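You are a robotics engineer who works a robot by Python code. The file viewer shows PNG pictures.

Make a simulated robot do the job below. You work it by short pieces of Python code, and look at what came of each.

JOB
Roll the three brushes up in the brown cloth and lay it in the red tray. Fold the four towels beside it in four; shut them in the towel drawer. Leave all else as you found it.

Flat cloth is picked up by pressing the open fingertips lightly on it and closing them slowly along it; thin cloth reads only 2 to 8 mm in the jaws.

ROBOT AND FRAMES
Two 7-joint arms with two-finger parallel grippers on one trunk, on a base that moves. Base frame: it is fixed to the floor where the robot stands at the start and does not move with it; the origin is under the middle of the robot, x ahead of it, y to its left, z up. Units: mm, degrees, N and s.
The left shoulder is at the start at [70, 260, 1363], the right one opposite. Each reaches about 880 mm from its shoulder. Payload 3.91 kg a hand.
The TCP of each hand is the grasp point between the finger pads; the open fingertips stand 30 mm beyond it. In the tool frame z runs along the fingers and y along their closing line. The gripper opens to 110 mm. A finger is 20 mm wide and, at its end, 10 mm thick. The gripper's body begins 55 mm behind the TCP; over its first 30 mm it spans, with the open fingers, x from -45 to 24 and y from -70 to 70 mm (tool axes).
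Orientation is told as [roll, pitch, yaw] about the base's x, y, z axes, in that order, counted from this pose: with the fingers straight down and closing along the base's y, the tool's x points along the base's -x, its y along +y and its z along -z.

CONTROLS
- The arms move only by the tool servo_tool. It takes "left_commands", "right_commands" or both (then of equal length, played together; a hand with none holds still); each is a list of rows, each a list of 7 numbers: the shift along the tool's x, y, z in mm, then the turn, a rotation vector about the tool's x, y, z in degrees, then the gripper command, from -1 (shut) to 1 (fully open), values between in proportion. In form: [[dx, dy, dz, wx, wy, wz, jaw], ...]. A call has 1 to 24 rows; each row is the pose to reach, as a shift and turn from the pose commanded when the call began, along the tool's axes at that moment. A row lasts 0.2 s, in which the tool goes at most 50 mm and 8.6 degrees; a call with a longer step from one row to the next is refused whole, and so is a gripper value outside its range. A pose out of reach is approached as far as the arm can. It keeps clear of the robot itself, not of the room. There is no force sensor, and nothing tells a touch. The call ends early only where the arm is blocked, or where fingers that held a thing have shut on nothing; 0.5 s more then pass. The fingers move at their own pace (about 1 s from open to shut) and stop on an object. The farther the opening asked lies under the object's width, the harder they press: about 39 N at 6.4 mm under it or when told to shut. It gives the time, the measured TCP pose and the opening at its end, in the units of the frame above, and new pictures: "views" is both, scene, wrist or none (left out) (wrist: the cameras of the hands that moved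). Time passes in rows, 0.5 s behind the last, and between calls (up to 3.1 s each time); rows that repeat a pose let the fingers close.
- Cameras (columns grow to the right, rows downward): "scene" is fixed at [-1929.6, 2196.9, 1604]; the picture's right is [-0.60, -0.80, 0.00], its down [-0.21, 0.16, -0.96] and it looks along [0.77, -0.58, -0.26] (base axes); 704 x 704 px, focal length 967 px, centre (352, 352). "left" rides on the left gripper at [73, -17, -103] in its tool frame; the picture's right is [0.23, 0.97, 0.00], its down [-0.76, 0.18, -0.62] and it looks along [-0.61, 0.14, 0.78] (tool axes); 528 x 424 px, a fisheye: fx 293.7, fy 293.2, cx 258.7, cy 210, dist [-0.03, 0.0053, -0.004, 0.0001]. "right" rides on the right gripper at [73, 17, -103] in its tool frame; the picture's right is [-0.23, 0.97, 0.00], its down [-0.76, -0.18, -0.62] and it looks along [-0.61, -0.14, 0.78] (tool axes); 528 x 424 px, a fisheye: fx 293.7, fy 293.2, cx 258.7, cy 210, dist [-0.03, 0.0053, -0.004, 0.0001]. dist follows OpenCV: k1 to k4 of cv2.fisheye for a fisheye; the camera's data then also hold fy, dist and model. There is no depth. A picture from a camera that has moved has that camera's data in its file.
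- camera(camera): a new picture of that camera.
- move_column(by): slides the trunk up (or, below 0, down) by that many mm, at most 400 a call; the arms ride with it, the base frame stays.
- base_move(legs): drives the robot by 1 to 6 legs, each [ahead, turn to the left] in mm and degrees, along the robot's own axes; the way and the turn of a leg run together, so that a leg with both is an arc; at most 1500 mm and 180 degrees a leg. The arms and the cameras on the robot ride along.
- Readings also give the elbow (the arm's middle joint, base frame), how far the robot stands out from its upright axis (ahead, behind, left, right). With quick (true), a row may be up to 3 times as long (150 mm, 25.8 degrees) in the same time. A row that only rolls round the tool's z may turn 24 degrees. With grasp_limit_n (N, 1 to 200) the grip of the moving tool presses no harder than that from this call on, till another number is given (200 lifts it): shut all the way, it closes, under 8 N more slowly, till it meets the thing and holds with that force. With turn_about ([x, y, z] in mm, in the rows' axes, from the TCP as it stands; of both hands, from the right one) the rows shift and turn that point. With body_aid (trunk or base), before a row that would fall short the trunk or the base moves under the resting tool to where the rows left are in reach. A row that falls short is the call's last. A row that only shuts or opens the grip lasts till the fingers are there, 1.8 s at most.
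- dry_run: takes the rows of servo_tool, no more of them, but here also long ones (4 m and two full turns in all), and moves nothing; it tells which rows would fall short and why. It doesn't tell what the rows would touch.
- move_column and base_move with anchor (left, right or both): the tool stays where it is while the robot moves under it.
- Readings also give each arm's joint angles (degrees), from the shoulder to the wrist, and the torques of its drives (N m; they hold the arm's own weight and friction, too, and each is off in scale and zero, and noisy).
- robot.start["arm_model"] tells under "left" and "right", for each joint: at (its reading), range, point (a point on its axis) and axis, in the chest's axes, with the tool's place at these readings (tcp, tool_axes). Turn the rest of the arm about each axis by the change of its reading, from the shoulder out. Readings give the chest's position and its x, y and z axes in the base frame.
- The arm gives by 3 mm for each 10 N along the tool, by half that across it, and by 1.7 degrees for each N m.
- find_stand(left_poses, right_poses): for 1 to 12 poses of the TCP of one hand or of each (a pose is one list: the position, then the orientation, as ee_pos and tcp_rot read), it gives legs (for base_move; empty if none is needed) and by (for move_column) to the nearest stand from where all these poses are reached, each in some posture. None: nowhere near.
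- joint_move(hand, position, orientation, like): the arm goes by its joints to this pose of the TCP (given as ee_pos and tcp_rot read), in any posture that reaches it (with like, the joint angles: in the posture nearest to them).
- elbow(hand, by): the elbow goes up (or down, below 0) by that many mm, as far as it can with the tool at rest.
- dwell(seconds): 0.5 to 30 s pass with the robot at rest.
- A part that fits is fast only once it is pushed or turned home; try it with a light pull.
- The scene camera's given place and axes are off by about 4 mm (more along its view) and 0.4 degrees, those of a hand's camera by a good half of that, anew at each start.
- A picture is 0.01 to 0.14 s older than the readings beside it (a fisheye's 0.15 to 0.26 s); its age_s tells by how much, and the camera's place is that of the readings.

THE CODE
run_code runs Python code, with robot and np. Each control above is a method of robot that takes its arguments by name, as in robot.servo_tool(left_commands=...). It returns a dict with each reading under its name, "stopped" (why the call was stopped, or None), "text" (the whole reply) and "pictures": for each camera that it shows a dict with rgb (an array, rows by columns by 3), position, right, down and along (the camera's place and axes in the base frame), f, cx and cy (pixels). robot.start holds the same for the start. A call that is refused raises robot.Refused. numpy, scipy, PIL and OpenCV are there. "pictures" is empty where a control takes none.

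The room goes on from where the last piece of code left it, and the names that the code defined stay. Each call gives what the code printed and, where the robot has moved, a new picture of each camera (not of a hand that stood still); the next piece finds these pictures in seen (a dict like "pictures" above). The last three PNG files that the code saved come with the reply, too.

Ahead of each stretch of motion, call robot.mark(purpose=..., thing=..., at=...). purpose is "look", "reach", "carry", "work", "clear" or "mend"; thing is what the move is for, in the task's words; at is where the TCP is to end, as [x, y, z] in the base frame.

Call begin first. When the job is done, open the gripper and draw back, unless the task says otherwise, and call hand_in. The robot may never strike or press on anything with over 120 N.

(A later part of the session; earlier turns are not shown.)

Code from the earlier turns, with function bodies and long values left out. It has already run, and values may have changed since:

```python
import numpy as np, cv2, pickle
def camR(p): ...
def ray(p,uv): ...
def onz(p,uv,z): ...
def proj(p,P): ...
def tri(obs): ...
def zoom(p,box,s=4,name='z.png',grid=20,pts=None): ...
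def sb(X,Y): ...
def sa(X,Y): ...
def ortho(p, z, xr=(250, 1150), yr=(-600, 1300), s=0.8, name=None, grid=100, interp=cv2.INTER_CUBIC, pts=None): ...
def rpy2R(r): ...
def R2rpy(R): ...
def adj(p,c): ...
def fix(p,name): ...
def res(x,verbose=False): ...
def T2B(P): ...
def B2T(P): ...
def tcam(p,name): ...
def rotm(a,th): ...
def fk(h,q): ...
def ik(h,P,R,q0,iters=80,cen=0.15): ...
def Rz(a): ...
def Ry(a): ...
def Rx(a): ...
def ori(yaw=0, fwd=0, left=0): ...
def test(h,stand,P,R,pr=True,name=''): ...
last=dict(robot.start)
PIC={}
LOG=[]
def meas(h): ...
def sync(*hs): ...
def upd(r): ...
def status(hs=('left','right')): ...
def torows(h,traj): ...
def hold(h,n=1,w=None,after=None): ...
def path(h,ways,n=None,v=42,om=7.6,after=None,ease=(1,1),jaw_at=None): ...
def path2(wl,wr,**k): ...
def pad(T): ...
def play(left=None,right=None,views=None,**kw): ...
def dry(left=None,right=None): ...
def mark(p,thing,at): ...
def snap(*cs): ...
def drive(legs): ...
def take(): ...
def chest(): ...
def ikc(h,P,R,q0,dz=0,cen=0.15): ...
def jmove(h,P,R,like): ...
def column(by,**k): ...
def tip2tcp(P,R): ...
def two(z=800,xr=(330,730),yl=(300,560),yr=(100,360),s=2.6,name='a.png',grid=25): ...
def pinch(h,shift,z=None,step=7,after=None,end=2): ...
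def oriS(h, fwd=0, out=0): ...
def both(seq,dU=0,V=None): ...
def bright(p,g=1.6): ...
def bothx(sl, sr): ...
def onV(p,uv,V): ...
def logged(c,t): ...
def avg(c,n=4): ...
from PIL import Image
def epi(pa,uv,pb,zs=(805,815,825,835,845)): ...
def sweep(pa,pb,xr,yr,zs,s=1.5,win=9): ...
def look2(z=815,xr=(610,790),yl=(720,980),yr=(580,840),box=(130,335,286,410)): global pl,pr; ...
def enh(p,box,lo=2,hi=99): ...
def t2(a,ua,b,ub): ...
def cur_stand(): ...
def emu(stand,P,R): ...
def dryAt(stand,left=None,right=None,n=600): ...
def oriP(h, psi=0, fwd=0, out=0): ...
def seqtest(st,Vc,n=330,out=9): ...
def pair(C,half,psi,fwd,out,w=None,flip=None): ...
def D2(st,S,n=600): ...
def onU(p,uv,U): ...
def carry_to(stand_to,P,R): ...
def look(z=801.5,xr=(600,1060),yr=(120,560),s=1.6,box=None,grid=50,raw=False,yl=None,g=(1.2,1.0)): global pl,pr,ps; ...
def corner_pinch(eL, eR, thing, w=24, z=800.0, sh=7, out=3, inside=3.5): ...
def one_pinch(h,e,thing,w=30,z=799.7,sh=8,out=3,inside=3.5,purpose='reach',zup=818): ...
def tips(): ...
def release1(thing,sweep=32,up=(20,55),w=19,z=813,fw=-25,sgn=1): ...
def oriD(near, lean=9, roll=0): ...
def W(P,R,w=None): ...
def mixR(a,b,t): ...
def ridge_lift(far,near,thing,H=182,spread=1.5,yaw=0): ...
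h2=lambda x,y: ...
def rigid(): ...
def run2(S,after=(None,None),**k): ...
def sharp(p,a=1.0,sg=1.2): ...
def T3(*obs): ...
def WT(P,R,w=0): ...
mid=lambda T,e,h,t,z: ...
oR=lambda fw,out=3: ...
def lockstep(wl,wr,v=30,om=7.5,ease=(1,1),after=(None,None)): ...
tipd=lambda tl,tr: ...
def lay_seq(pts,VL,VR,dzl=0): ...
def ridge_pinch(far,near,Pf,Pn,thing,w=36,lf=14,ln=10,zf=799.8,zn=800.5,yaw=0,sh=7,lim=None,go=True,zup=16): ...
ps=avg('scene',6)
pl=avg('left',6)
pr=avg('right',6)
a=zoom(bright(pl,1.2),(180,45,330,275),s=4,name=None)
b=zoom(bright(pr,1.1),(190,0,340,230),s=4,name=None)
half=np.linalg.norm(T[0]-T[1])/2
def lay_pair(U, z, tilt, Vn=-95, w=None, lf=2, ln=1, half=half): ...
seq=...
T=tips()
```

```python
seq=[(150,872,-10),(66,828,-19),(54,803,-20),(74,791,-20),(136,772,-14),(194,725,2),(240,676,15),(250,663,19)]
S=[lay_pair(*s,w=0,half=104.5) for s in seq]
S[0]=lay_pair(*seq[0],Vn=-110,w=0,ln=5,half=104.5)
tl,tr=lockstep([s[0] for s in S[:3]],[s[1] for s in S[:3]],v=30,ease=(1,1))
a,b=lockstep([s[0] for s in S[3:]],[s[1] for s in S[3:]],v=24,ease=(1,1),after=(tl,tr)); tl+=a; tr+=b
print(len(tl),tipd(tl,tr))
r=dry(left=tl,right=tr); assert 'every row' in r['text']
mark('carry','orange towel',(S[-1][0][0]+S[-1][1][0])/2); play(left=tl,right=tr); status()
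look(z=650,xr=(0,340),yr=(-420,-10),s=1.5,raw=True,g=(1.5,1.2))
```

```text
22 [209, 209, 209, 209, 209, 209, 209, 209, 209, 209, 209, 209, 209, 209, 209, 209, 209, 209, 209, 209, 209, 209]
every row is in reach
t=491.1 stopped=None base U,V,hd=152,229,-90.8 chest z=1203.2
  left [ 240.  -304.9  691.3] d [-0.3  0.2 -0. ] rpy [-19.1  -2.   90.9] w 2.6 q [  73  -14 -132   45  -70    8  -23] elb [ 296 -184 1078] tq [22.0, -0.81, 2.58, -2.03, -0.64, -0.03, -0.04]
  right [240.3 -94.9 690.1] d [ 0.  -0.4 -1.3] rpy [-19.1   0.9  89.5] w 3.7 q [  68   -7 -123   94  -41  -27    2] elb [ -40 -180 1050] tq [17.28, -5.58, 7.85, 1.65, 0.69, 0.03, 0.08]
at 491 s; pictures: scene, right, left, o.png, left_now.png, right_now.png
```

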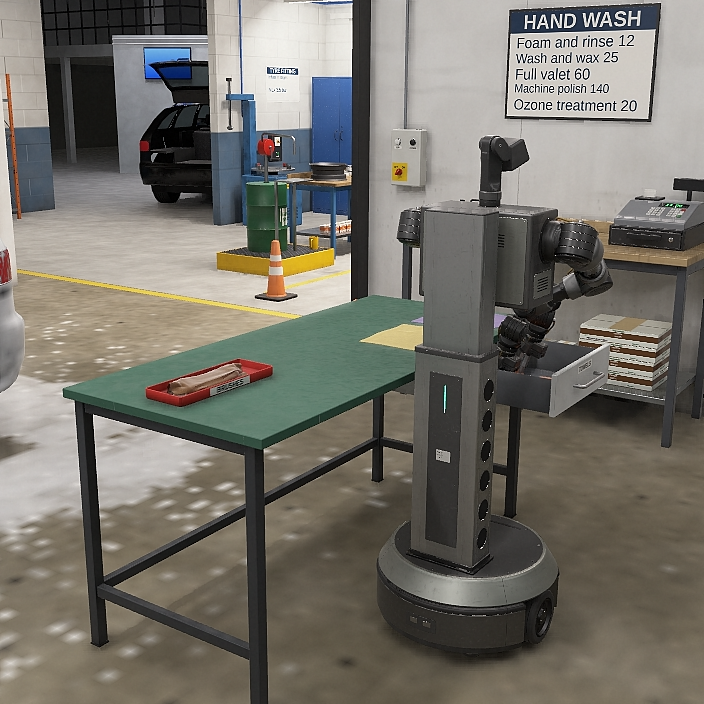

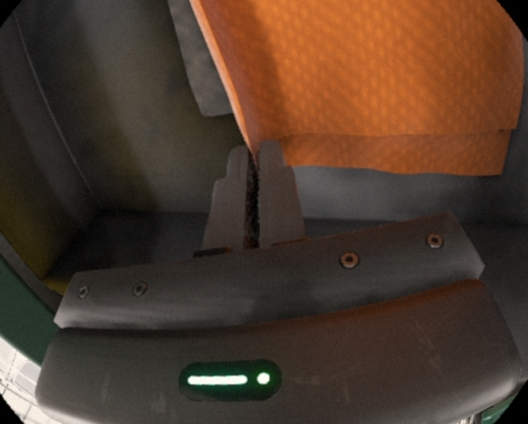

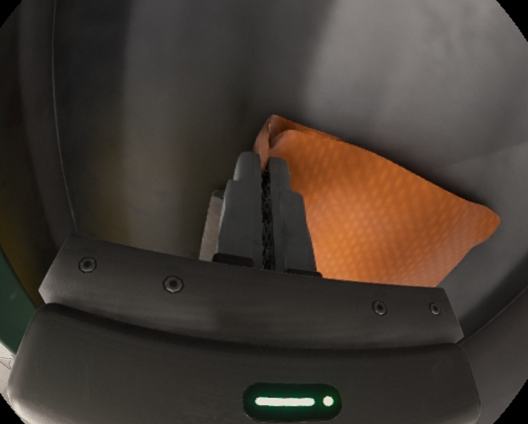

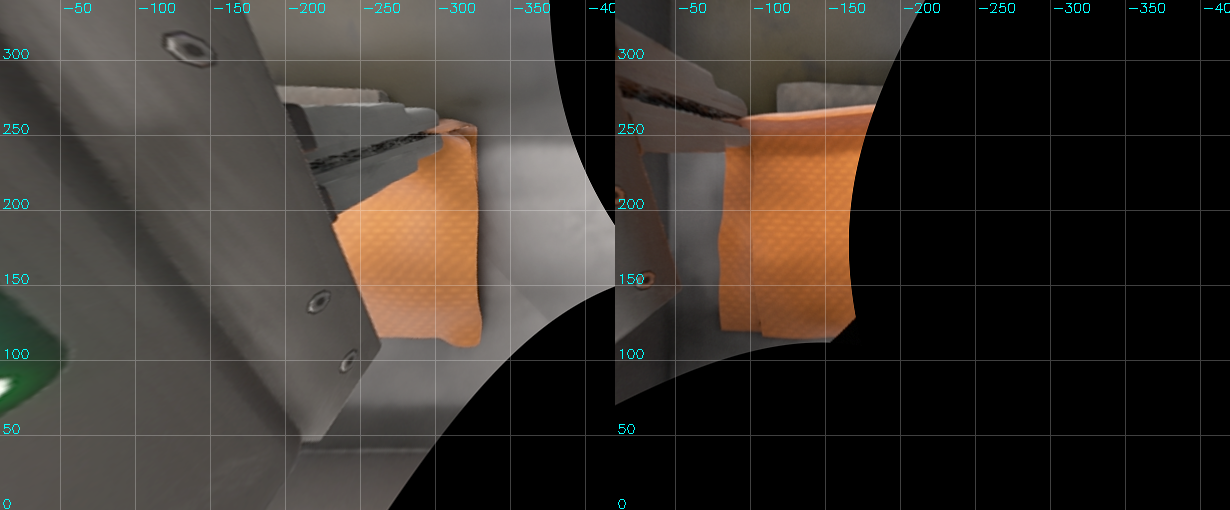

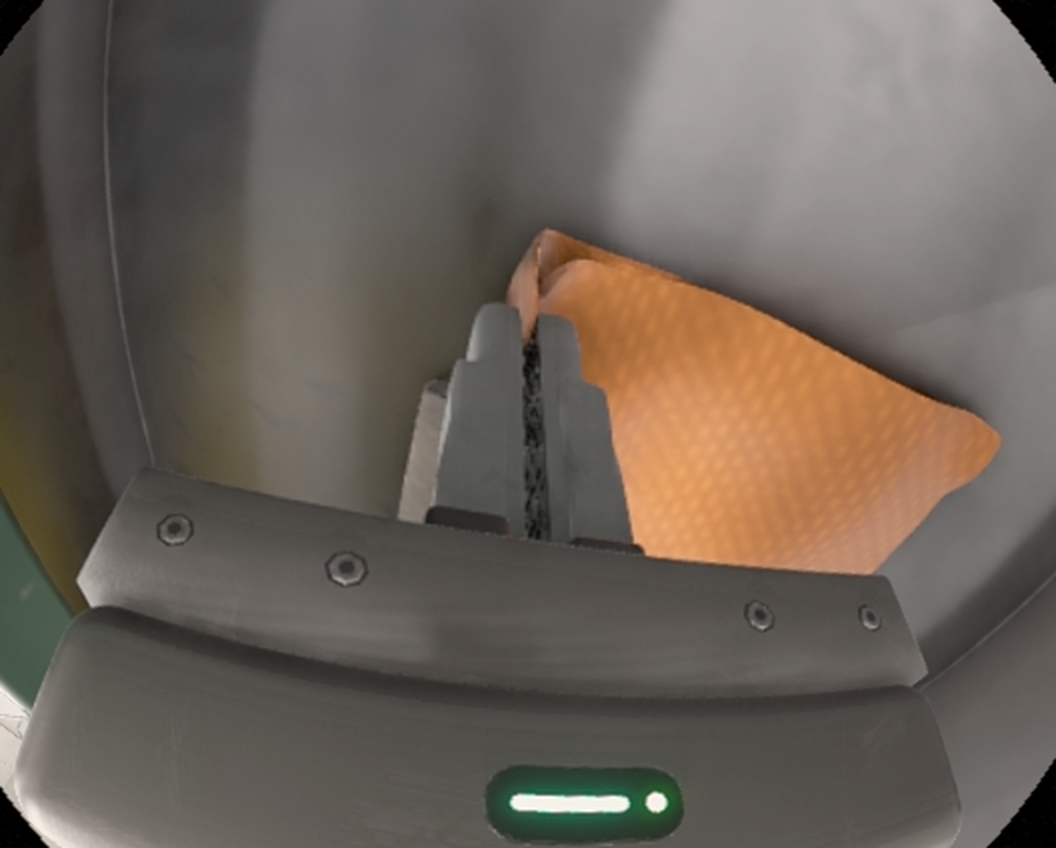

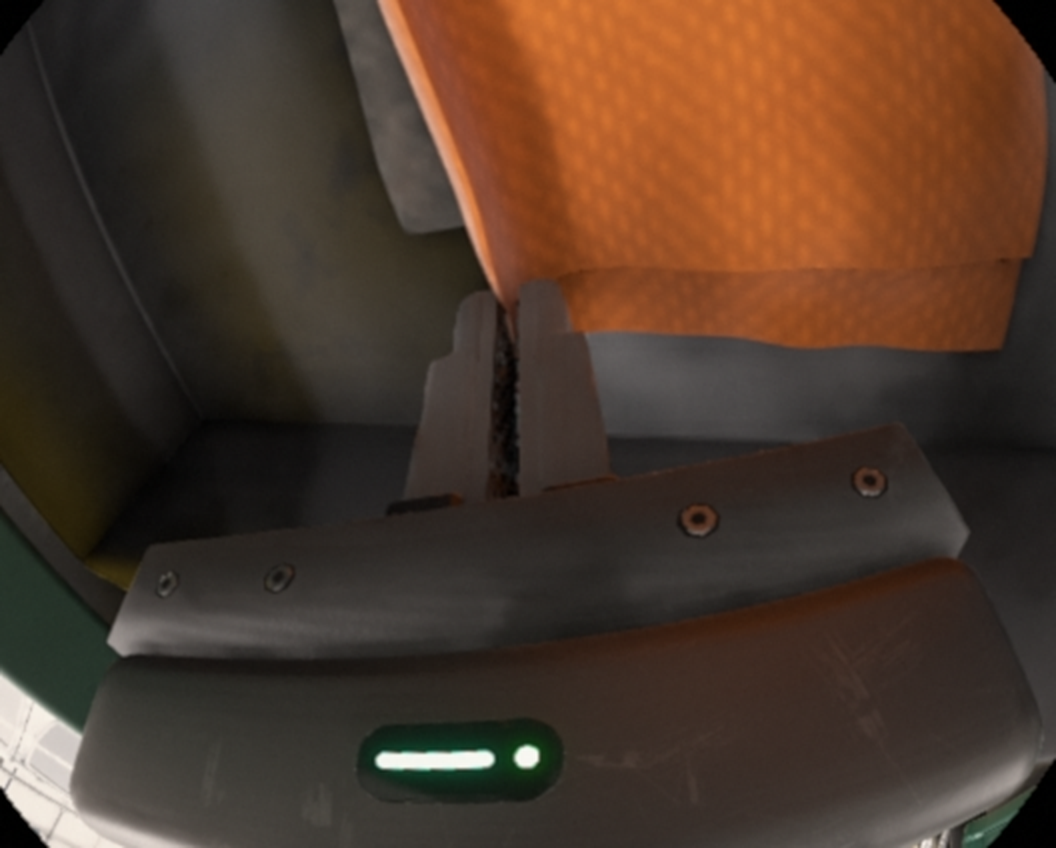

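```python
pl=avg('left',10); pr=avg('right',10)
a=zoom(bright(pl,1.8),(230,100,520,300),s=4,name=None); b=zoom(bright(pr,1.5),(238,0,528,200),s=4,name=None)
Image.fromarray(np.vstack([a,b])).save('/tmp/z.png')
print(pl['position'],pr['position'])
```

```text
[ 226.9 -381.   788.8] [ 192.3 -163.6  782.7]
at 491 s; pictures: z.png
```

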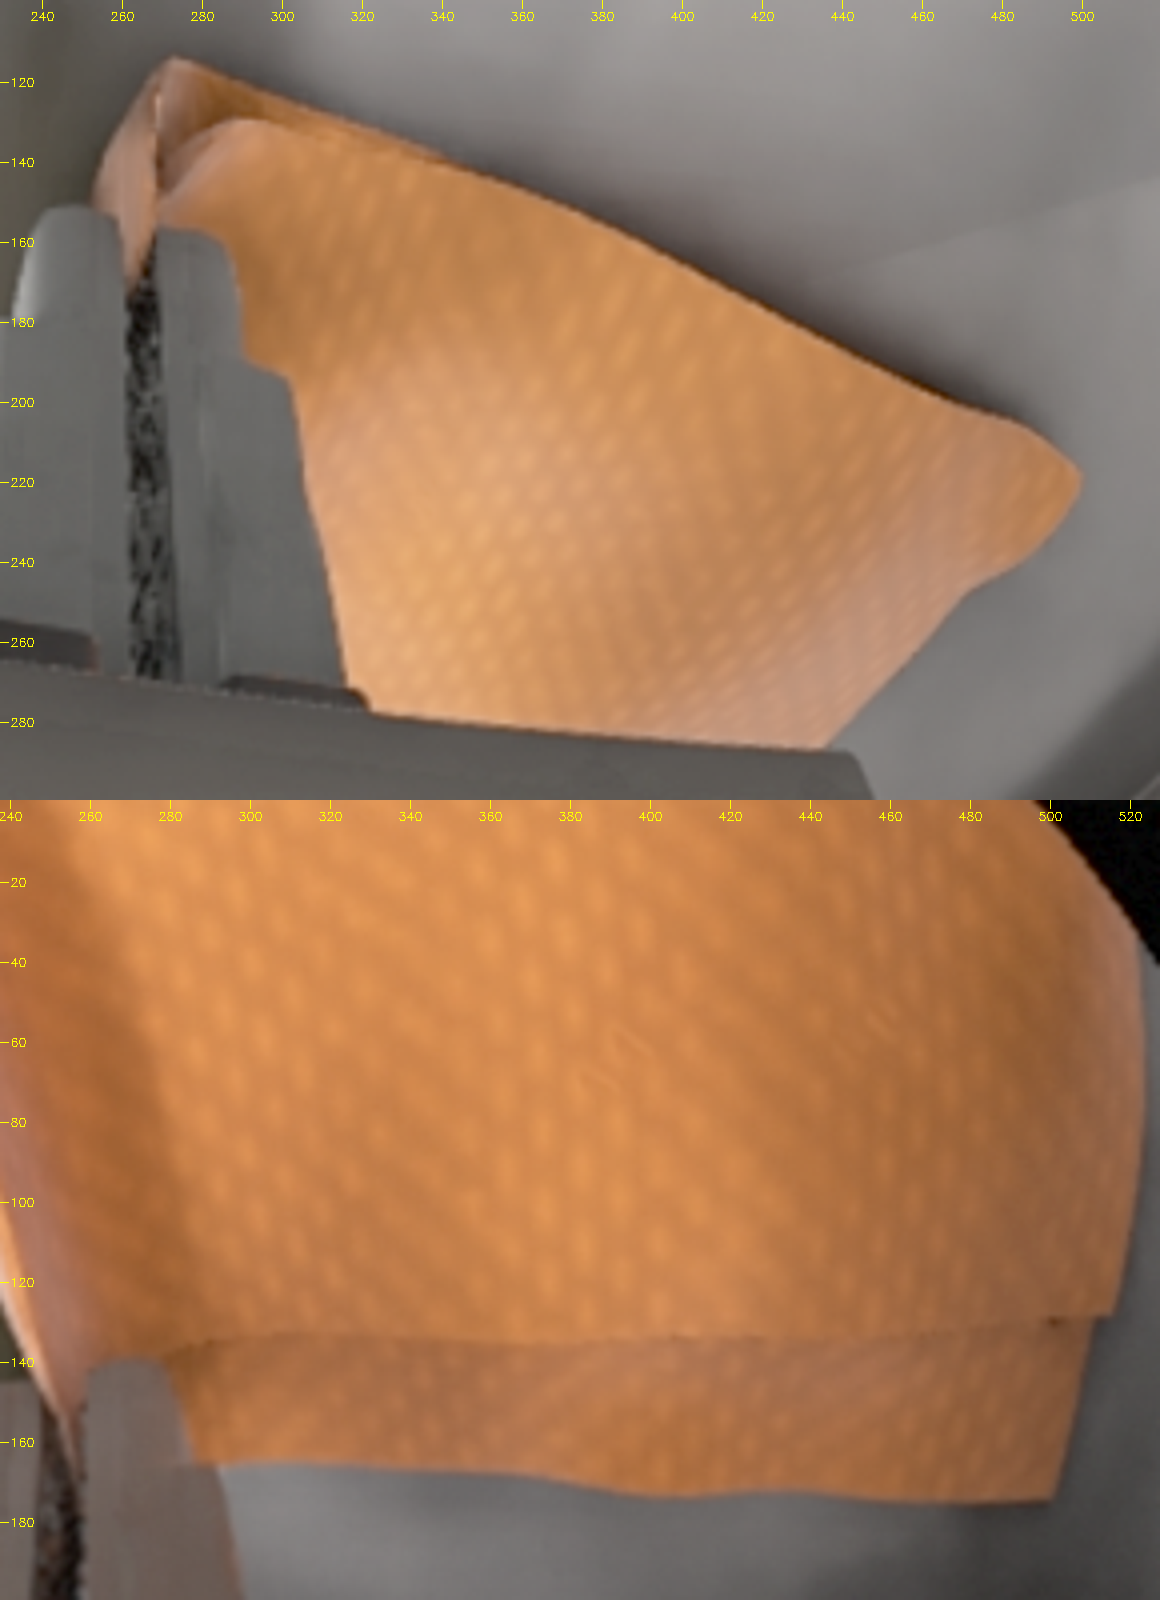

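```python
hf=104.5
tl=[];tr=[]
for U,z,t in [(251.5,662,19),(254,661,20),(258,660,21)]:
    a,b=lay_pair(U,z,t,w=22,half=hf); tl.append(a); tr.append(b)
S=[lay_pair(270,660,25,w=22,half=hf),lay_pair(269,675,25,w=24,half=hf),lay_pair(255,702,22,w=26,half=hf)]
# far hand goes outwards as it rises
M=Ry(-8)@Rz(-90)
S.append([W((205,-385,712),M@oriD(False,2),30),W((205,-100,760),M@oriD(True,1),30)])
a,b=run2(S,after=(tl,tr),v=16,ease=(0,1)); tl+=a; tr+=b
print(len(tl)); r=dry(left=tl,right=tr); assert 'every row' in r['text']
mark('clear','orange towel',(S[-1][0][0]+S[-1][1][0])/2); play(left=tl,right=tr); status()
look(z=648,xr=(0,340),yr=(-420,-10),s=1.5,raw=True,g=(1.5,1.2))
```

```text
14
left hand would fall short: row 14 (row 14: joint 2, 3 at its end (1 is at the shoulder); short by 4.0 mm and 0.0 degrees; another posture of the arm reaches the last pose; with body_aid the robot looks for a place from which the rows are in reach)
Traceback (most recent call last):
  File "code210", line 10, in <module>
    print(len(tl)); r=dry(left=tl,right=tr); assert 'every row' in r['text']
                                                    ^^^^^^^^^^^^^^^^^^^^^^^^
AssertionError
at 491 s; pictures: scene
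```

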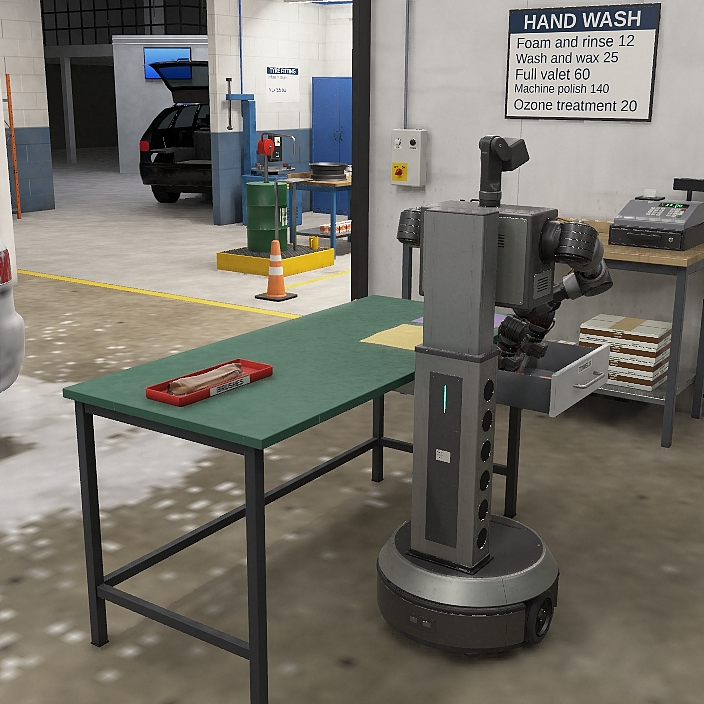

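```python
tl=[];tr=[]
for U,z,t in [(251.5,662,19),(254,661,20),(258,660,21)]:
    a,b=lay_pair(U,z,t,w=22,half=hf); tl.append(a); tr.append(b)
S[-1]=[W((205,-368,716),M@oriD(False,2),30),W((205,-100,760),M@oriD(True,1),30)]
a,b=run2(S,after=(tl,tr),v=16,ease=(0,1)); tl+=a; tr+=b
print(len(tl)); r=dry(left=tl,right=tr); assert 'every row' in r['text']
mark('clear','orange towel',(S[-1][0][0]+S[-1][1][0])/2); play(left=tl,right=tr); status()
look(z=648,xr=(0,340),yr=(-420,-10),s=1.5,raw=True,g=(1.5,1.2))
```

```text
13
every row is in reach
t=494.4 stopped=None base U,V,hd=152,229,-90.8 chest z=1203.7
  left [ 200.  -368.8  745.5] d [-0.8  0.2 -0.2] rpy [-8.1 -2.3 90.3] w 29.6 q [  77  -18 -134   28  -66   24  -34] elb [ 271 -182 1102] tq [22.64, -0.97, 1.21, -3.72, -0.38, 0.06, -0.06]
  right [200.8 -99.4 788.9] d [-0.   0.1 -0.8] rpy [-8.2  1.  89.7] w 28.9 q [  83   -9 -116  108  -61  -19   24] elb [ -23 -204 1144] tq [17.52, -2.0, 7.69, 0.58, 0.27, -0.07, 0.03]
at 494 s; pictures: scene, right, left, o.png, left_now.png, right_now.png
```

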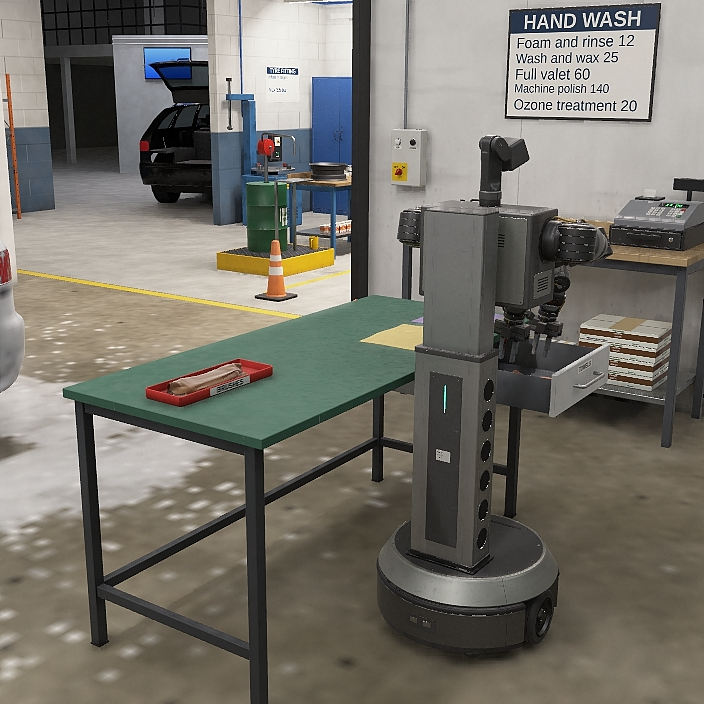

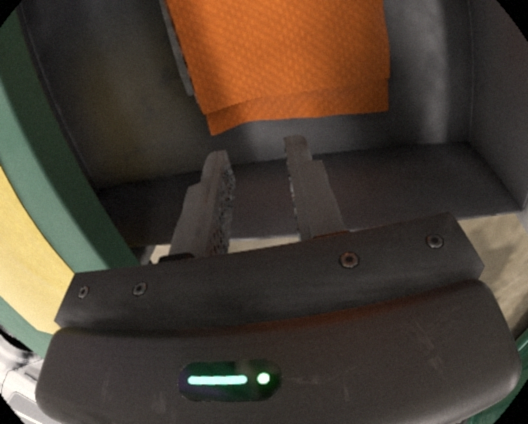

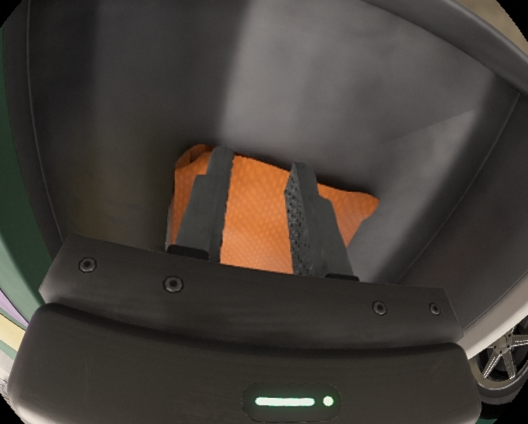

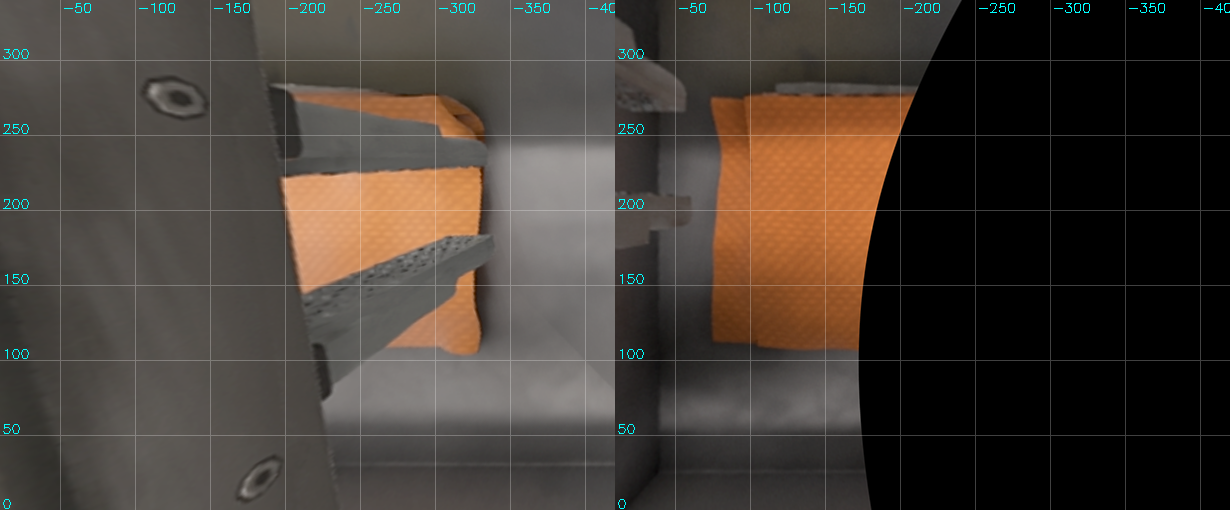

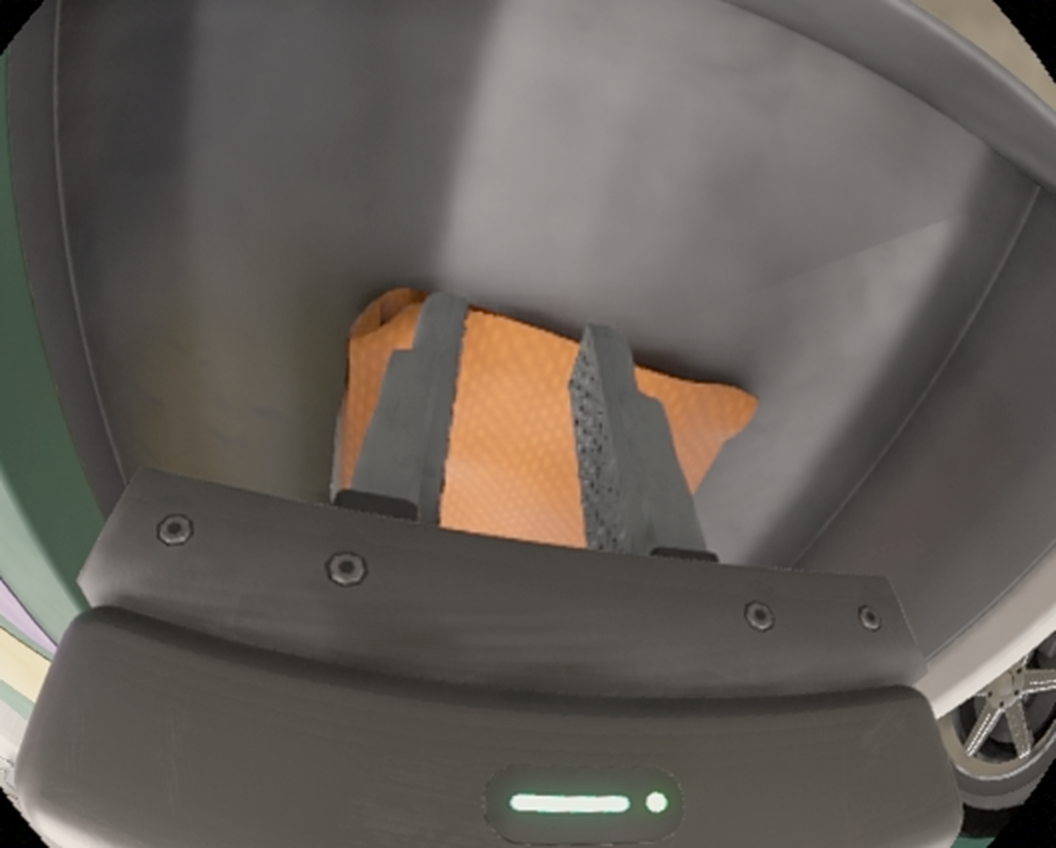

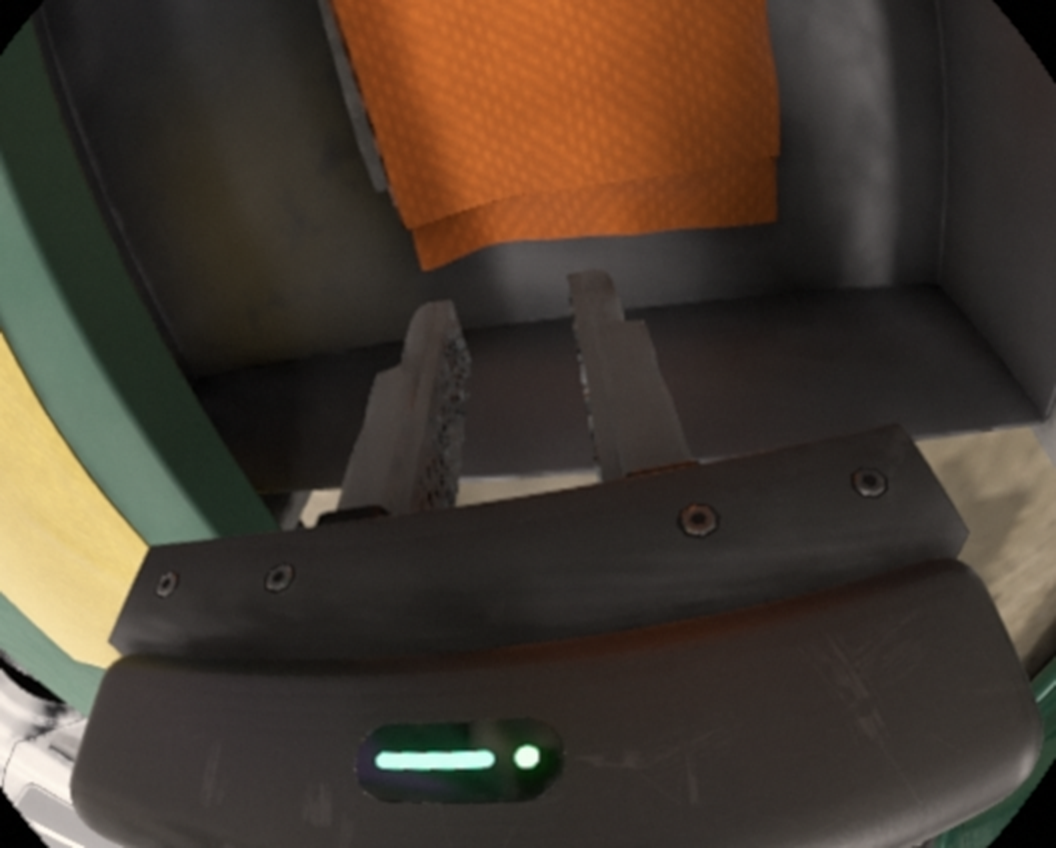

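```python
Ls=[(t,c,p) for t,c,p in LOG if c=='left' and 490<t<492]; Rs_=[(t,c,p) for t,c,p in LOG if c=='right' and 490<t<492]
print(len(Ls),len(Rs_))
pl0=tcam(Ls[-1][2],'left'); pr0=tcam(Rs_[-1][2],'right')
pl=avg('left',10); pr=avg('right',10)
a=zoom(bright(pl,2.0),(160,125,400,280),s=5,name=None); b=zoom(bright(pr,1.8),(160,0,400,150),s=5,name=None)
Image.fromarray(np.vstack([a,b])).save('/tmp/z.png')
print(pl['position'],pr['position'])
print(tri([(pl0,(499.5,219)),(pl,(379,200))]))
print(tri([(pl0,(471,248)),(pl,(363,220))]))
print(tri([(pr0,(500.5,173)),(pr,(388,110.5))]))
print(tri([(pr0,(515.5,128)),(pr,(389.5,77.5))]))
```

```text
0 0
Traceback (most recent call last):
  File "code212", line 3, in <module>
    pl0=tcam(Ls[-1][2],'left'); pr0=tcam(Rs_[-1][2],'right')
             ~~^^^^
IndexError: list index out of range
at 494 s; pictures: none, as the robot has not moved
```

```python
print([ (t,c) for t,c,p in LOG[-6:]])
def cam_at(h,P,R):
    s=1 if h=='right' else -1
    p=dict(PIC[h]); Pn,Rn=meas(h); M=R@Rn.T
    p['position']=P+M@(np.array(PIC[h]['position'])-Pn)
    for k in('right','down','along'): p[k]=M@np.array(PIC[h][k])
    return p
pl=avg('left',10); pr=avg('right',10)
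a,b=lay_pair(250,663,19,half=104.5)
pl0=cam_at('left',np.array([240,-304.9,691.3]),a[1]); pr0=cam_at('right',np.array([240.3,-94.9,690.1]),b[1]); print(pl0['position'],pr0['position'])
a=zoom(bright(pl,2.0),(160,125,400,280),s=5,name=None); b=zoom(bright(pr,1.8),(160,0,400,150),s=5,name=None)
Image.fromarray(np.vstack([a,b])).save('/tmp/z.png')
print(pl['position'],pr['position'])
print(tri([(pl0,(499.5,219)),(pl,(379,200))]))
print(tri([(pl0,(471,248)),(pl,(363,220))]))
print(tri([(pr0,(500.5,173)),(pr,(388,110.5))]))
print(tri([(pr0,(515.5,128)),(pr,(389.5,77.5))]))
```

```text
[(283.2, 'scene'), (319.8, 'scene'), (341.2, 'scene'), (388.6, 'scene'), (403.2, 'scene'), (484.0, 'scene')]
[ 226.8 -380.7  789.2] [ 192.2 -163.6  782.8]
[ 205.6 -445.1  843.7] [ 170.7 -167.9  889. ]
(array([ 100.2, -323. ,  638.3]), [array([0.1, 1.5]), array([-0.2, -1.1])])
(array([  99.8, -291.3,  631.5]), [array([ 0. , -0.1]), array([0. , 0.1])])
(array([106.8, -67. , 626.3]), [array([-0.3,  0.4]), array([ 0.2, -0.3])])
(array([ 104.6, -100.9,  631.2]), [array([-0.1,  0.2]), array([ 0. , -0.1])])
at 494 s; pictures: z.png
```

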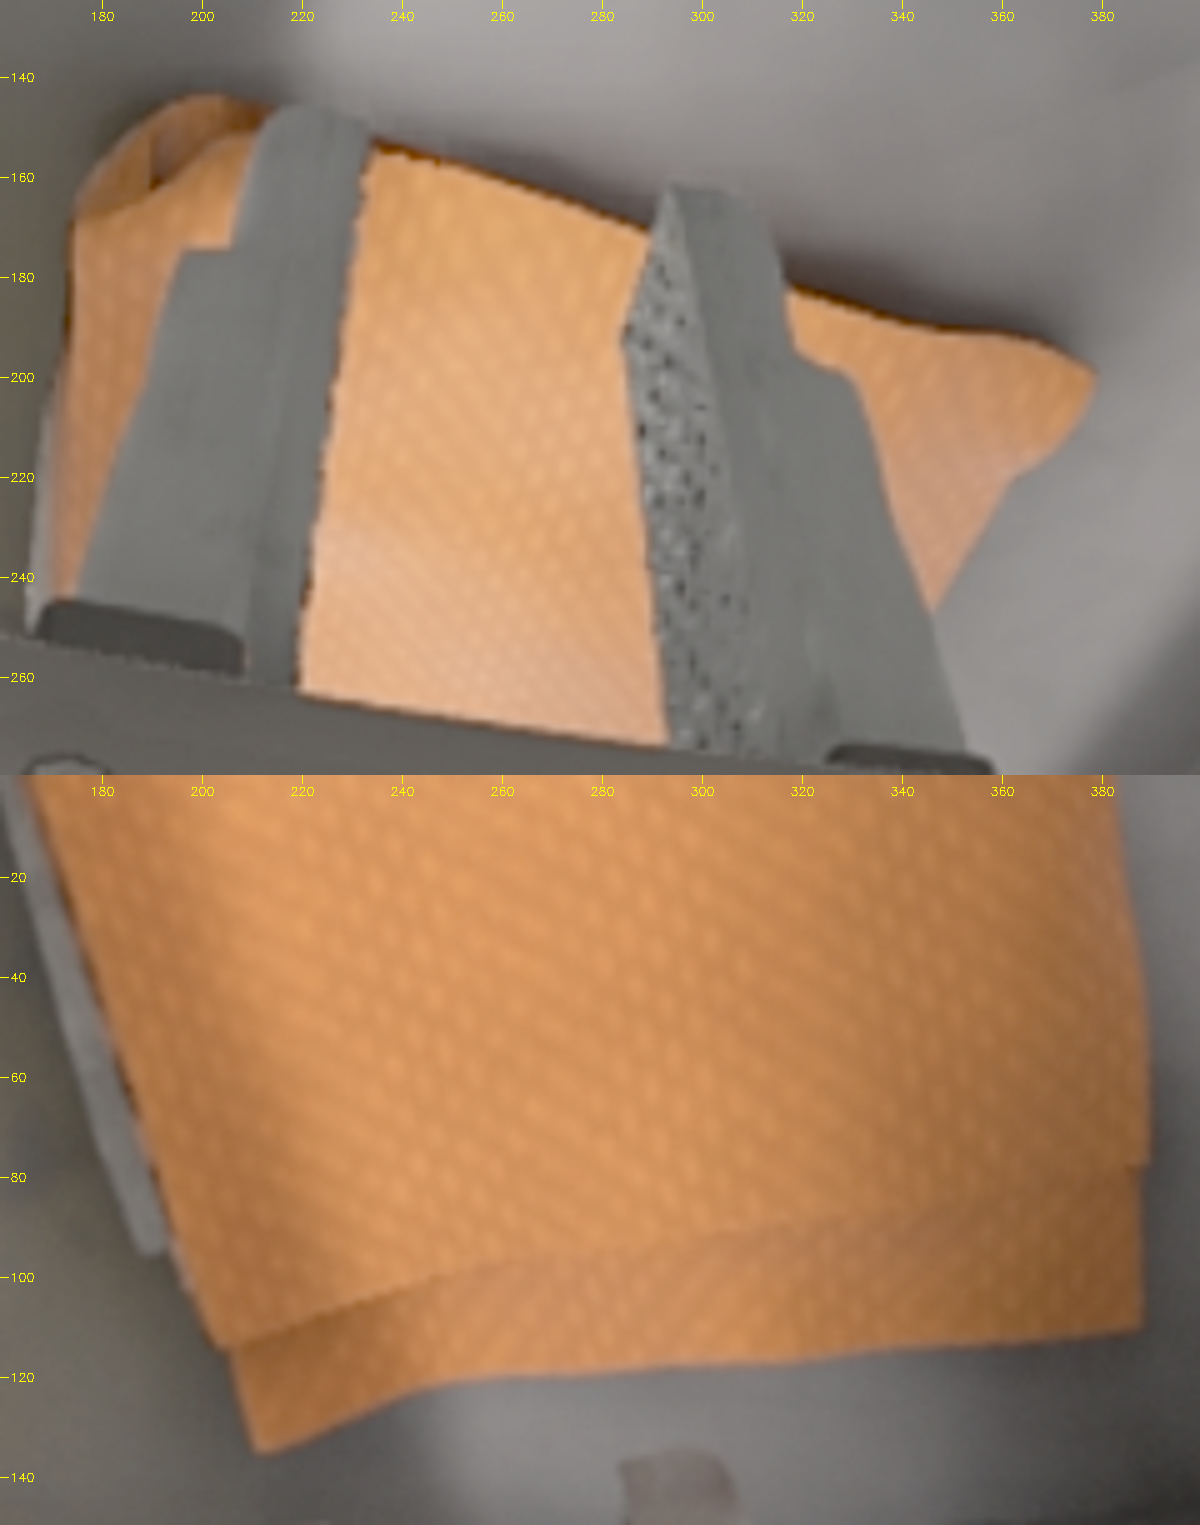

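```python
from scipy.interpolate import interp1d
e0=np.array([(300,131),(340,139),(380,154),(420,176),(460,197),(485,205),(499.5,219)],float)
e1=np.array([(205,151),(235,154),(260,159.5),(288,170),(318,182),(345,190.5),(365,192.5),(379,200)],float)
s=np.linspace(0,1,400); f=interp1d(np.linspace(0,1,len(e1)),e1,axis=0); E1=f(s)
for uv in e0:
    best=min(((np.abs(np.concatenate(tri([(pl0,uv),(pl,q)])[1])).sum(),i) for i,q in enumerate(E1[::2])))
    print(uv,np.round(tri([(pl0,uv),(pl,E1[::2][best[1]])])[0],1),round(best[0],1))
# floor: front-left inner corner seen by right camera in both views, back-left too
print(onU(pr,(470,142),21),onV(pr,(470,142),-32))
print(tri([(pr0,(101,210)),(pr,(96,190))]))
```

```text
[300. 131.] [ 242.5 -310.1  616. ] 0.0
[340. 139.] [ 218.  -319.8  628.4] 0.6
[380. 154.] [ 194.6 -324.4  637.4] 0.2
[420. 176.] [ 169.3 -324.6  642.2] 0.5
[460. 197.] [ 144.2 -327.5  649.4] 0.1
[485. 205.] [ 130.3 -332.8  655. ] 0.0
[499.5 219. ] [ 105.9 -326.   643.9] 0.2
[ 21.  -36.6 644. ] [[ 15.7 -32.  635.4]]
(array([473.4, -28. , 631.1]), [array([-0.5, -0.5]), array([0.4, 0.4])])
at 494 s; pictures: none, as the robot has not moved
```

```python
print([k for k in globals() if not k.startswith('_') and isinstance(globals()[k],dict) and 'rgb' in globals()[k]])
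import os; print([(f,os.path.getmtime('/tmp/'+f)) for f in os.listdir('/tmp') if f.endswith('.png')][:40])
```

```text
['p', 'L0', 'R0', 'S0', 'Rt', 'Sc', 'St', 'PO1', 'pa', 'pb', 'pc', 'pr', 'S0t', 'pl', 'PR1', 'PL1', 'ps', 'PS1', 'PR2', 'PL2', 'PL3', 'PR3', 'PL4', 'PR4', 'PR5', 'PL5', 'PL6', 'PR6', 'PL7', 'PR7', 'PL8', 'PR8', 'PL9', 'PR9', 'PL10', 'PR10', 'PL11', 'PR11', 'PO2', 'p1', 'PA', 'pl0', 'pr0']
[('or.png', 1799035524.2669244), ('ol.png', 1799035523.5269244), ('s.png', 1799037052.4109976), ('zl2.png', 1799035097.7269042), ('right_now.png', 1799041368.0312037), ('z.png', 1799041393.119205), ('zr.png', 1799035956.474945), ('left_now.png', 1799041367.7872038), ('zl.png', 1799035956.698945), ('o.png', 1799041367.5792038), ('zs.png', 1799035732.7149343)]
at 494 s; pictures: none, as the robot has not moved
```

```python
KEEP={'l_a':dict(pl),'r_a':dict(pr)}
def seq_fold1(eL,eR,far,dV=0):
    S=[]
    f=lambda U,z,fw,d=0:list(zip(*bothx([(U,eL[1]+d,z,fw,3)],[(U,eR[1]+d,z,fw,3)])))[0]
    for a in[(370,880,0),(365,800,0),(far-195,935,-22,dV),(far-155,912,-22,dV),(far-85,872,-23,dV),(far-33,813,-25,dV),(far,813,-22,dV),(far-13,868,-8,dV)]: S.append(f(*a))
    return S
def seq_fold2(Vc,far,farhand,z=801,lf=14,ln=10):
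    o=[]
    for zz in(850,z,985):
        F=W((far-15,Vc,zz),oriD(False,lf)); N=W((far-143,Vc,zz),oriD(True,ln))
        o.append([F,N] if farhand=='left' else [N,F])
    return o
def lay_side(U,z,tilt,Vc,farhand,half=64,lf=14,ln=10,w=None,yaw=None):
    s=1 if farhand=='left' else -1
    M=Ry(-tilt)@Rz(90*s if yaw is None else yaw); C=np.array([U,Vc,z],float)
    F=W(C+M@[half,0,0],M@oriD(False,lf),w); N=W(C-M@[half,0,0],M@oriD(True,ln),w)
    return [F,N] if farhand=='left' else [N,F]
def seq_lay(Vc,farhand):
    s=1 if farhand=='left' else -1
    return [lay_side(340,980,0,Vc+s*40,farhand,yaw=45*s)]+[lay_side(*a,Vc,farhand) for a in[(280,950,10),(283,803,20),(220,778,14),(170,735,-2),(128,682,-17),(108,678,-22),(125,730,-20),(230,860,-5)]]
for st in [(-45,-210,0,1300),(-45,-210,0,1380)]:
    print('==',st)
    S=seq_fold1((344,90),(347,-170),495)+seq_fold2(-40,495,'left')+seq_lay(-160,'left')
    print(len(S)); D2(st,S,n=900)
```

```text
== (-45, -210, 0, 1300)
20
left hand would fall short: row 13 (row 13: joint 4 at its end (1 is at the shoulder); short by 8.0 mm and 3.0 degrees; another posture of the arm reaches the last pose; with body_aid the robot looks for a place from which the rows are in reach)
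right hand would fall short: row 6, 7, 9, 10, 11 (row 6: joint 2, 3 at its end (1 is at the shoulder); short by 15.0 mm and 1.0 degrees; another posture of the arm reaches the last pose; with body_aid the robot looks for a place from which the rows are in reach)
== (-45, -210, 0, 1380)
20
left hand would fall short: row 7 (row 7: joint 3 at its end (1 is at the shoulder); short by 12.0 mm and 1.0 degrees; another posture of the arm reaches the last pose; with body_aid the robot looks for a place from which the rows are in reach)
right hand would fall short: row 6, 7, 8, 9, 10, 11 (row 6: joint 2, 3 at its end (1 is at the shoulder); short by 51.0 mm and 1.0 degrees; another posture of the arm reaches the last pose; with body_aid the robot looks for a place from which the rows are in reach)
at 494 s; pictures: scene
```

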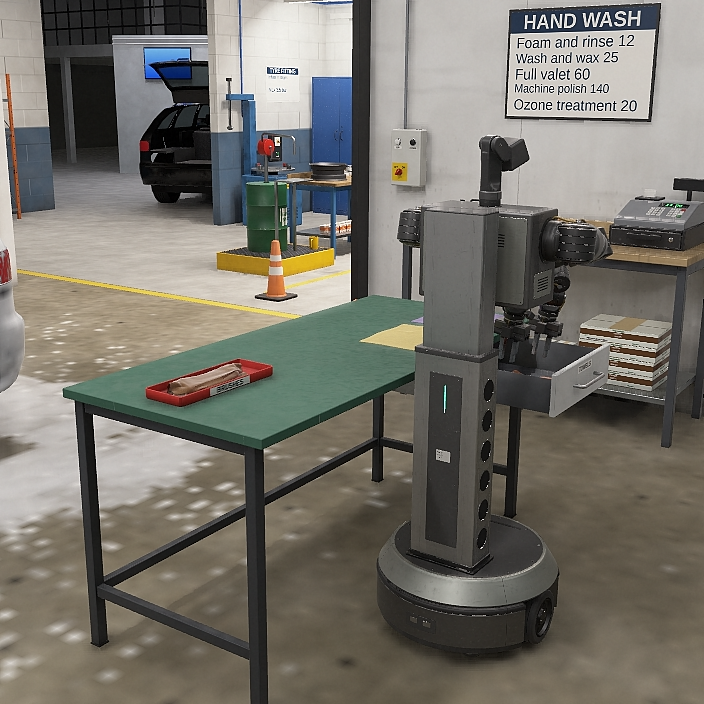

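```python
import io,contextlib,re
def quiet(st,S):
    with contextlib.redirect_stdout(io.StringIO()): r=D2(st,S)
    t=r['text']
    if 'every row' in t: return 'OK'
    return ' | '.join(re.sub(r' \(1 is at the shoulder\)','',x) for x in re.findall(r'((?:left|right) hand would fall short: .*?degrees)',t)).replace(' hand would fall short','')
for st in [(-55,-205,15,1300),(-55,-205,15,1260),(-45,-120,0,1300),(-45,-120,0,1330),(-30,-60,0,1300),(-30,-60,0,1340)]:
    S=seq_fold1((344,90),(347,-170),495)+seq_fold2(-40,495,'left')+seq_lay(-160,'left')
    print(st,quiet(st,S))
print('from here')
for st in [(152,229,-30,1300),(152,229,-40,1300),(152,229,-40,1250),(130,150,-25,1300),(110,130,-15,1300)]:
    S=seq_fold1((344,90),(347,-170),647)+seq_fold2(-40,647,'left')
    print(st,quiet(st,S))
print('purple')
for st in [(-55,-205,-15,1300),(-45,-290,0,1300),(-45,-330,0,1300),(-45,-330,0,1340)]:
    S=seq_fold1((349,-235),(338,-502),495)+seq_fold2(-370,495,'right')+seq_lay(-250,'right')
    print(st,quiet(st,S))
    S=seq_fold1((349,-235),(338,-502),495)+seq_fold2(-370,495,'left')+seq_lay(-250,'left')
    print(st,'L far',quiet(st,S))
```

```text
(-55, -205, 15, 1300) left: row 6, 7, 9, 10 (row 6: joint 3 at its end; short by 39.0 mm and 1.0 degrees | right: row 11, 13 (row 11: the arm would meet the other arm; short by 149.0 mm and 0.0 degrees
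(-55, -205, 15, 1260) left: row 6, 7, 10 (row 6: joint 3 at its end; short by 29.0 mm and 1.0 degrees | right: row 13, 14 (row 13: the arm would meet the robot's body; short by 32.0 mm and 21.0 degrees
(-45, -120, 0, 1300) OK
(-45, -120, 0, 1330) right: row 7 (row 7: joint 3 at its end; short by 20.0 mm and 2.0 degrees
(-30, -60, 0, 1300) right: row 12, 13, 14 (row 12: joint 4 at its end; short by 7.0 mm and 2.0 degrees
(-30, -60, 0, 1340) right: row 13 (row 13: joint 3, 4 at its end; short by 29.0 mm and 19.0 degrees
from here
(152, 229, -30, 1300) right: row 6, 7, 8 (row 6: joint 3 at its end; short by 75.0 mm and 2.0 degrees
(152, 229, -40, 1300) left: row 1 (row 1: joint 5, 7 at its end; short by 9.0 mm and 3.0 degrees | right: row 5, 6, 7, 8, 9 (row 5: joint 3 at its end; short by 44.0 mm and 1.0 degrees
(152, 229, -40, 1250) left: row 1, 2 (row 1: joint 7 at its end; short by 18.0 mm and 6.0 degrees | right: row 5, 6, 7, 8 (row 5: joint 2, 3 at its end; short by 35.0 mm and 0.0 degrees
(130, 150, -25, 1300) right: row 6, 7, 8 (row 6: joint 3 at its end; short by 56.0 mm and 1.0 degrees
(110, 130, -15, 1300) right: row 6, 7 (row 6: joint 3 at its end; short by 25.0 mm and 1.0 degrees
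purple
(-55, -205, -15, 1300) left: row 11, 13 (row 11: the arm would meet the other arm; short by 149.0 mm and 0.0 degrees | right: row 6, 7, 9, 10 (row 6: joint 3 at its end; short by 38.0 mm and 1.0 degrees
(-55, -205, -15, 1300) L far left: row 10, 13 (row 10: joint 2, 3 at its end; short by 13.0 mm and 0.0 degrees | right: row 6, 7 (row 6: joint 3 at its end; short by 38.0 mm and 1.0 degrees
(-45, -290, 0, 1300) OK
(-45, -290, 0, 1300) L far left: row 9, 10, 11, 13 (row 9: joint 2, 3 at its end; short by 23.0 mm and 14.0 degrees
(-45, -330, 0, 1300) left: row 13 (row 13: joint 3, 4 at its end; short by 30.0 mm and 19.0 degrees
(-45, -330, 0, 1300) L far left: row 10, 13 (row 10: joint 2, 3 at its end; short by 13.0 mm and 0.0 degrees
(-45, -330, 0, 1340) OK
(-45, -330, 0, 1340) L far left: row 10, 11 (row 10: joint 2, 3 at its end; short by 50.0 mm and 0.0 degrees
at 494 s; pictures: scene
```

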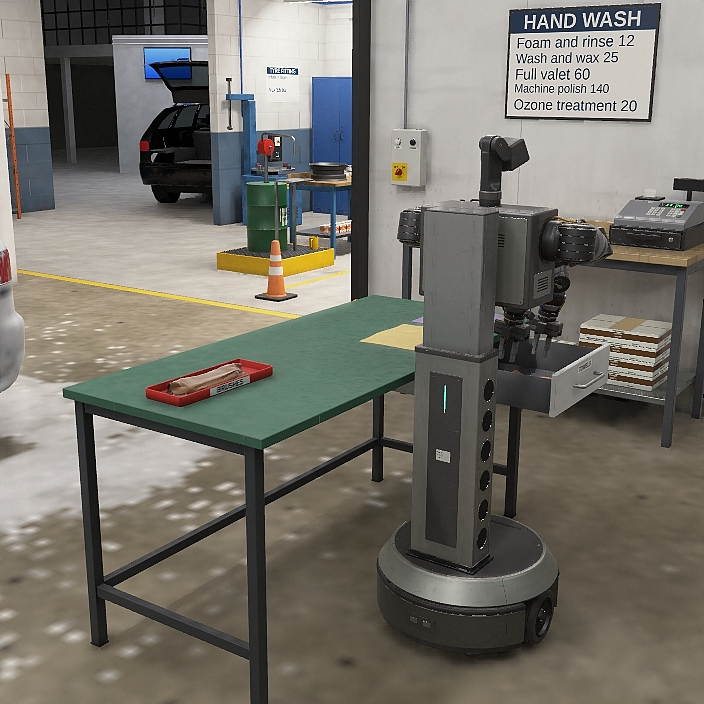

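```python
def seq_fold1(eL,eR,far,dV=0,tl_=-22):
    S=[]
    f=lambda U,z,fw,d=0:list(zip(*bothx([(U,eL[1]+d,z,fw,3)],[(U,eR[1]+d,z,fw,3)])))[0]
    for a in[(370,880,0),(365,800,0),(far-195,935,-22,dV),(far-155,912,-22,dV),(far-85,872,tl_,dV),(far-33,813,tl_,dV),(far,813,tl_+4,dV),(far-13,868,-8,dV)]: S.append(f(*a))
    return S
def seq_lay(Vc,farhand,Vs=None):
    s=1 if farhand=='left' else -1
    Vs=Vc if Vs is None else Vs
    return [lay_side(370,965,0,(Vc+Vs)/2,farhand,yaw=45*s)]+[lay_side(*a,Vc,farhand) for a in[(287,935,-8),(283,803,10),(220,778,10),(170,735,-4),(128,682,-17),(108,678,-22),(125,730,-20),(260,850,-8)]]
for st in [(-30,-205,0,1300),(-20,-205,0,1300),(-20,-205,0,1280),(-20,-205,0,1260),(-30,-205,0,1260)]:
  for far in(495,482):
    S=seq_fold1((344,90),(347,-170),far)+seq_fold2(-40,far,'left')+seq_lay(-160,'left',-40)
    print(st,far,'Y',quiet(st,S))
    S=seq_fold1((349,-235),(338,-502),far)+seq_fold2(-370,far,'right')+seq_lay(-250,'right',-370)
    print(st,far,'P',quiet(st,S))
```

```text
(-30, -205, 0, 1300) 495 Y right: row 9, 10, 11 (row 9: joint 2, 5 at its end; short by 31.0 mm and 14.0 degrees
(-30, -205, 0, 1300) 495 P left: row 9, 10, 11, 12 (row 9: joint 2, 5 at its end; short by 36.0 mm and 16.0 degrees
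(-30, -205, 0, 1300) 482 Y right: row 9, 10, 11, 12 (row 9: joint 2, 5 at its end; short by 31.0 mm and 14.0 degrees
(-30, -205, 0, 1300) 482 P left: row 9, 10, 11, 12 (row 9: joint 2, 5 at its end; short by 37.0 mm and 16.0 degrees
(-20, -205, 0, 1300) 495 Y right: row 9, 10, 11, 12 (row 9: joint 2, 5 at its end; short by 31.0 mm and 14.0 degrees
(-20, -205, 0, 1300) 495 P left: row 9, 10, 11, 12 (row 9: joint 2, 5 at its end; short by 37.0 mm and 16.0 degrees
(-20, -205, 0, 1300) 482 Y right: row 9, 10, 11, 12 (row 9: joint 2, 5 at its end; short by 35.0 mm and 16.0 degrees
(-20, -205, 0, 1300) 482 P left: row 9, 10, 11, 12 (row 9: joint 2, 5 at its end; short by 41.0 mm and 19.0 degrees
(-20, -205, 0, 1280) 495 Y right: row 9, 10, 11, 12 (row 9: joint 2, 5 at its end; short by 34.0 mm and 15.0 degrees
(-20, -205, 0, 1280) 495 P left: row 9, 10, 11, 12 (row 9: joint 2, 5 at its end; short by 37.0 mm and 16.0 degrees
(-20, -205, 0, 1280) 482 Y right: row 9, 10, 11, 12 (row 9: joint 2, 5 at its end; short by 36.0 mm and 16.0 degrees
(-20, -205, 0, 1280) 482 P left: row 9, 10, 11, 12 (row 9: joint 2, 5 at its end; short by 43.0 mm and 20.0 degrees
(-20, -205, 0, 1260) 495 Y right: row 9, 10, 11, 12 (row 9: joint 2, 5 at its end; short by 35.0 mm and 16.0 degrees
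(-20, -205, 0, 1260) 495 P left: row 9, 10, 11, 12 (row 9: joint 2, 5 at its end; short by 40.0 mm and 19.0 degrees
(-20, -205, 0, 1260) 482 Y right: row 9, 10, 11, 12 (row 9: joint 2, 5 at its end; short by 37.0 mm and 16.0 degrees
(-20, -205, 0, 1260) 482 P left: row 9, 10, 11, 12 (row 9: joint 2, 5 at its end; short by 43.0 mm and 20.0 degrees
(-30, -205, 0, 1260) 495 Y right: row 9, 10, 11 (row 9: joint 2, 5 at its end; short by 31.0 mm and 14.0 degrees
(-30, -205, 0, 1260) 495 P left: row 9, 10, 11 (row 9: joint 2, 5 at its end; short by 37.0 mm and 16.0 degrees
(-30, -205, 0, 1260) 482 Y right: row 9, 10, 11, 12 (row 9: joint 2, 5 at its end; short by 36.0 mm and 16.0 degrees
(-30, -205, 0, 1260) 482 P left: row 9, 10, 11, 12 (row 9: joint 2, 5 at its end; short by 41.0 mm and 19.0 degrees
at 494 s; pictures: scene
```

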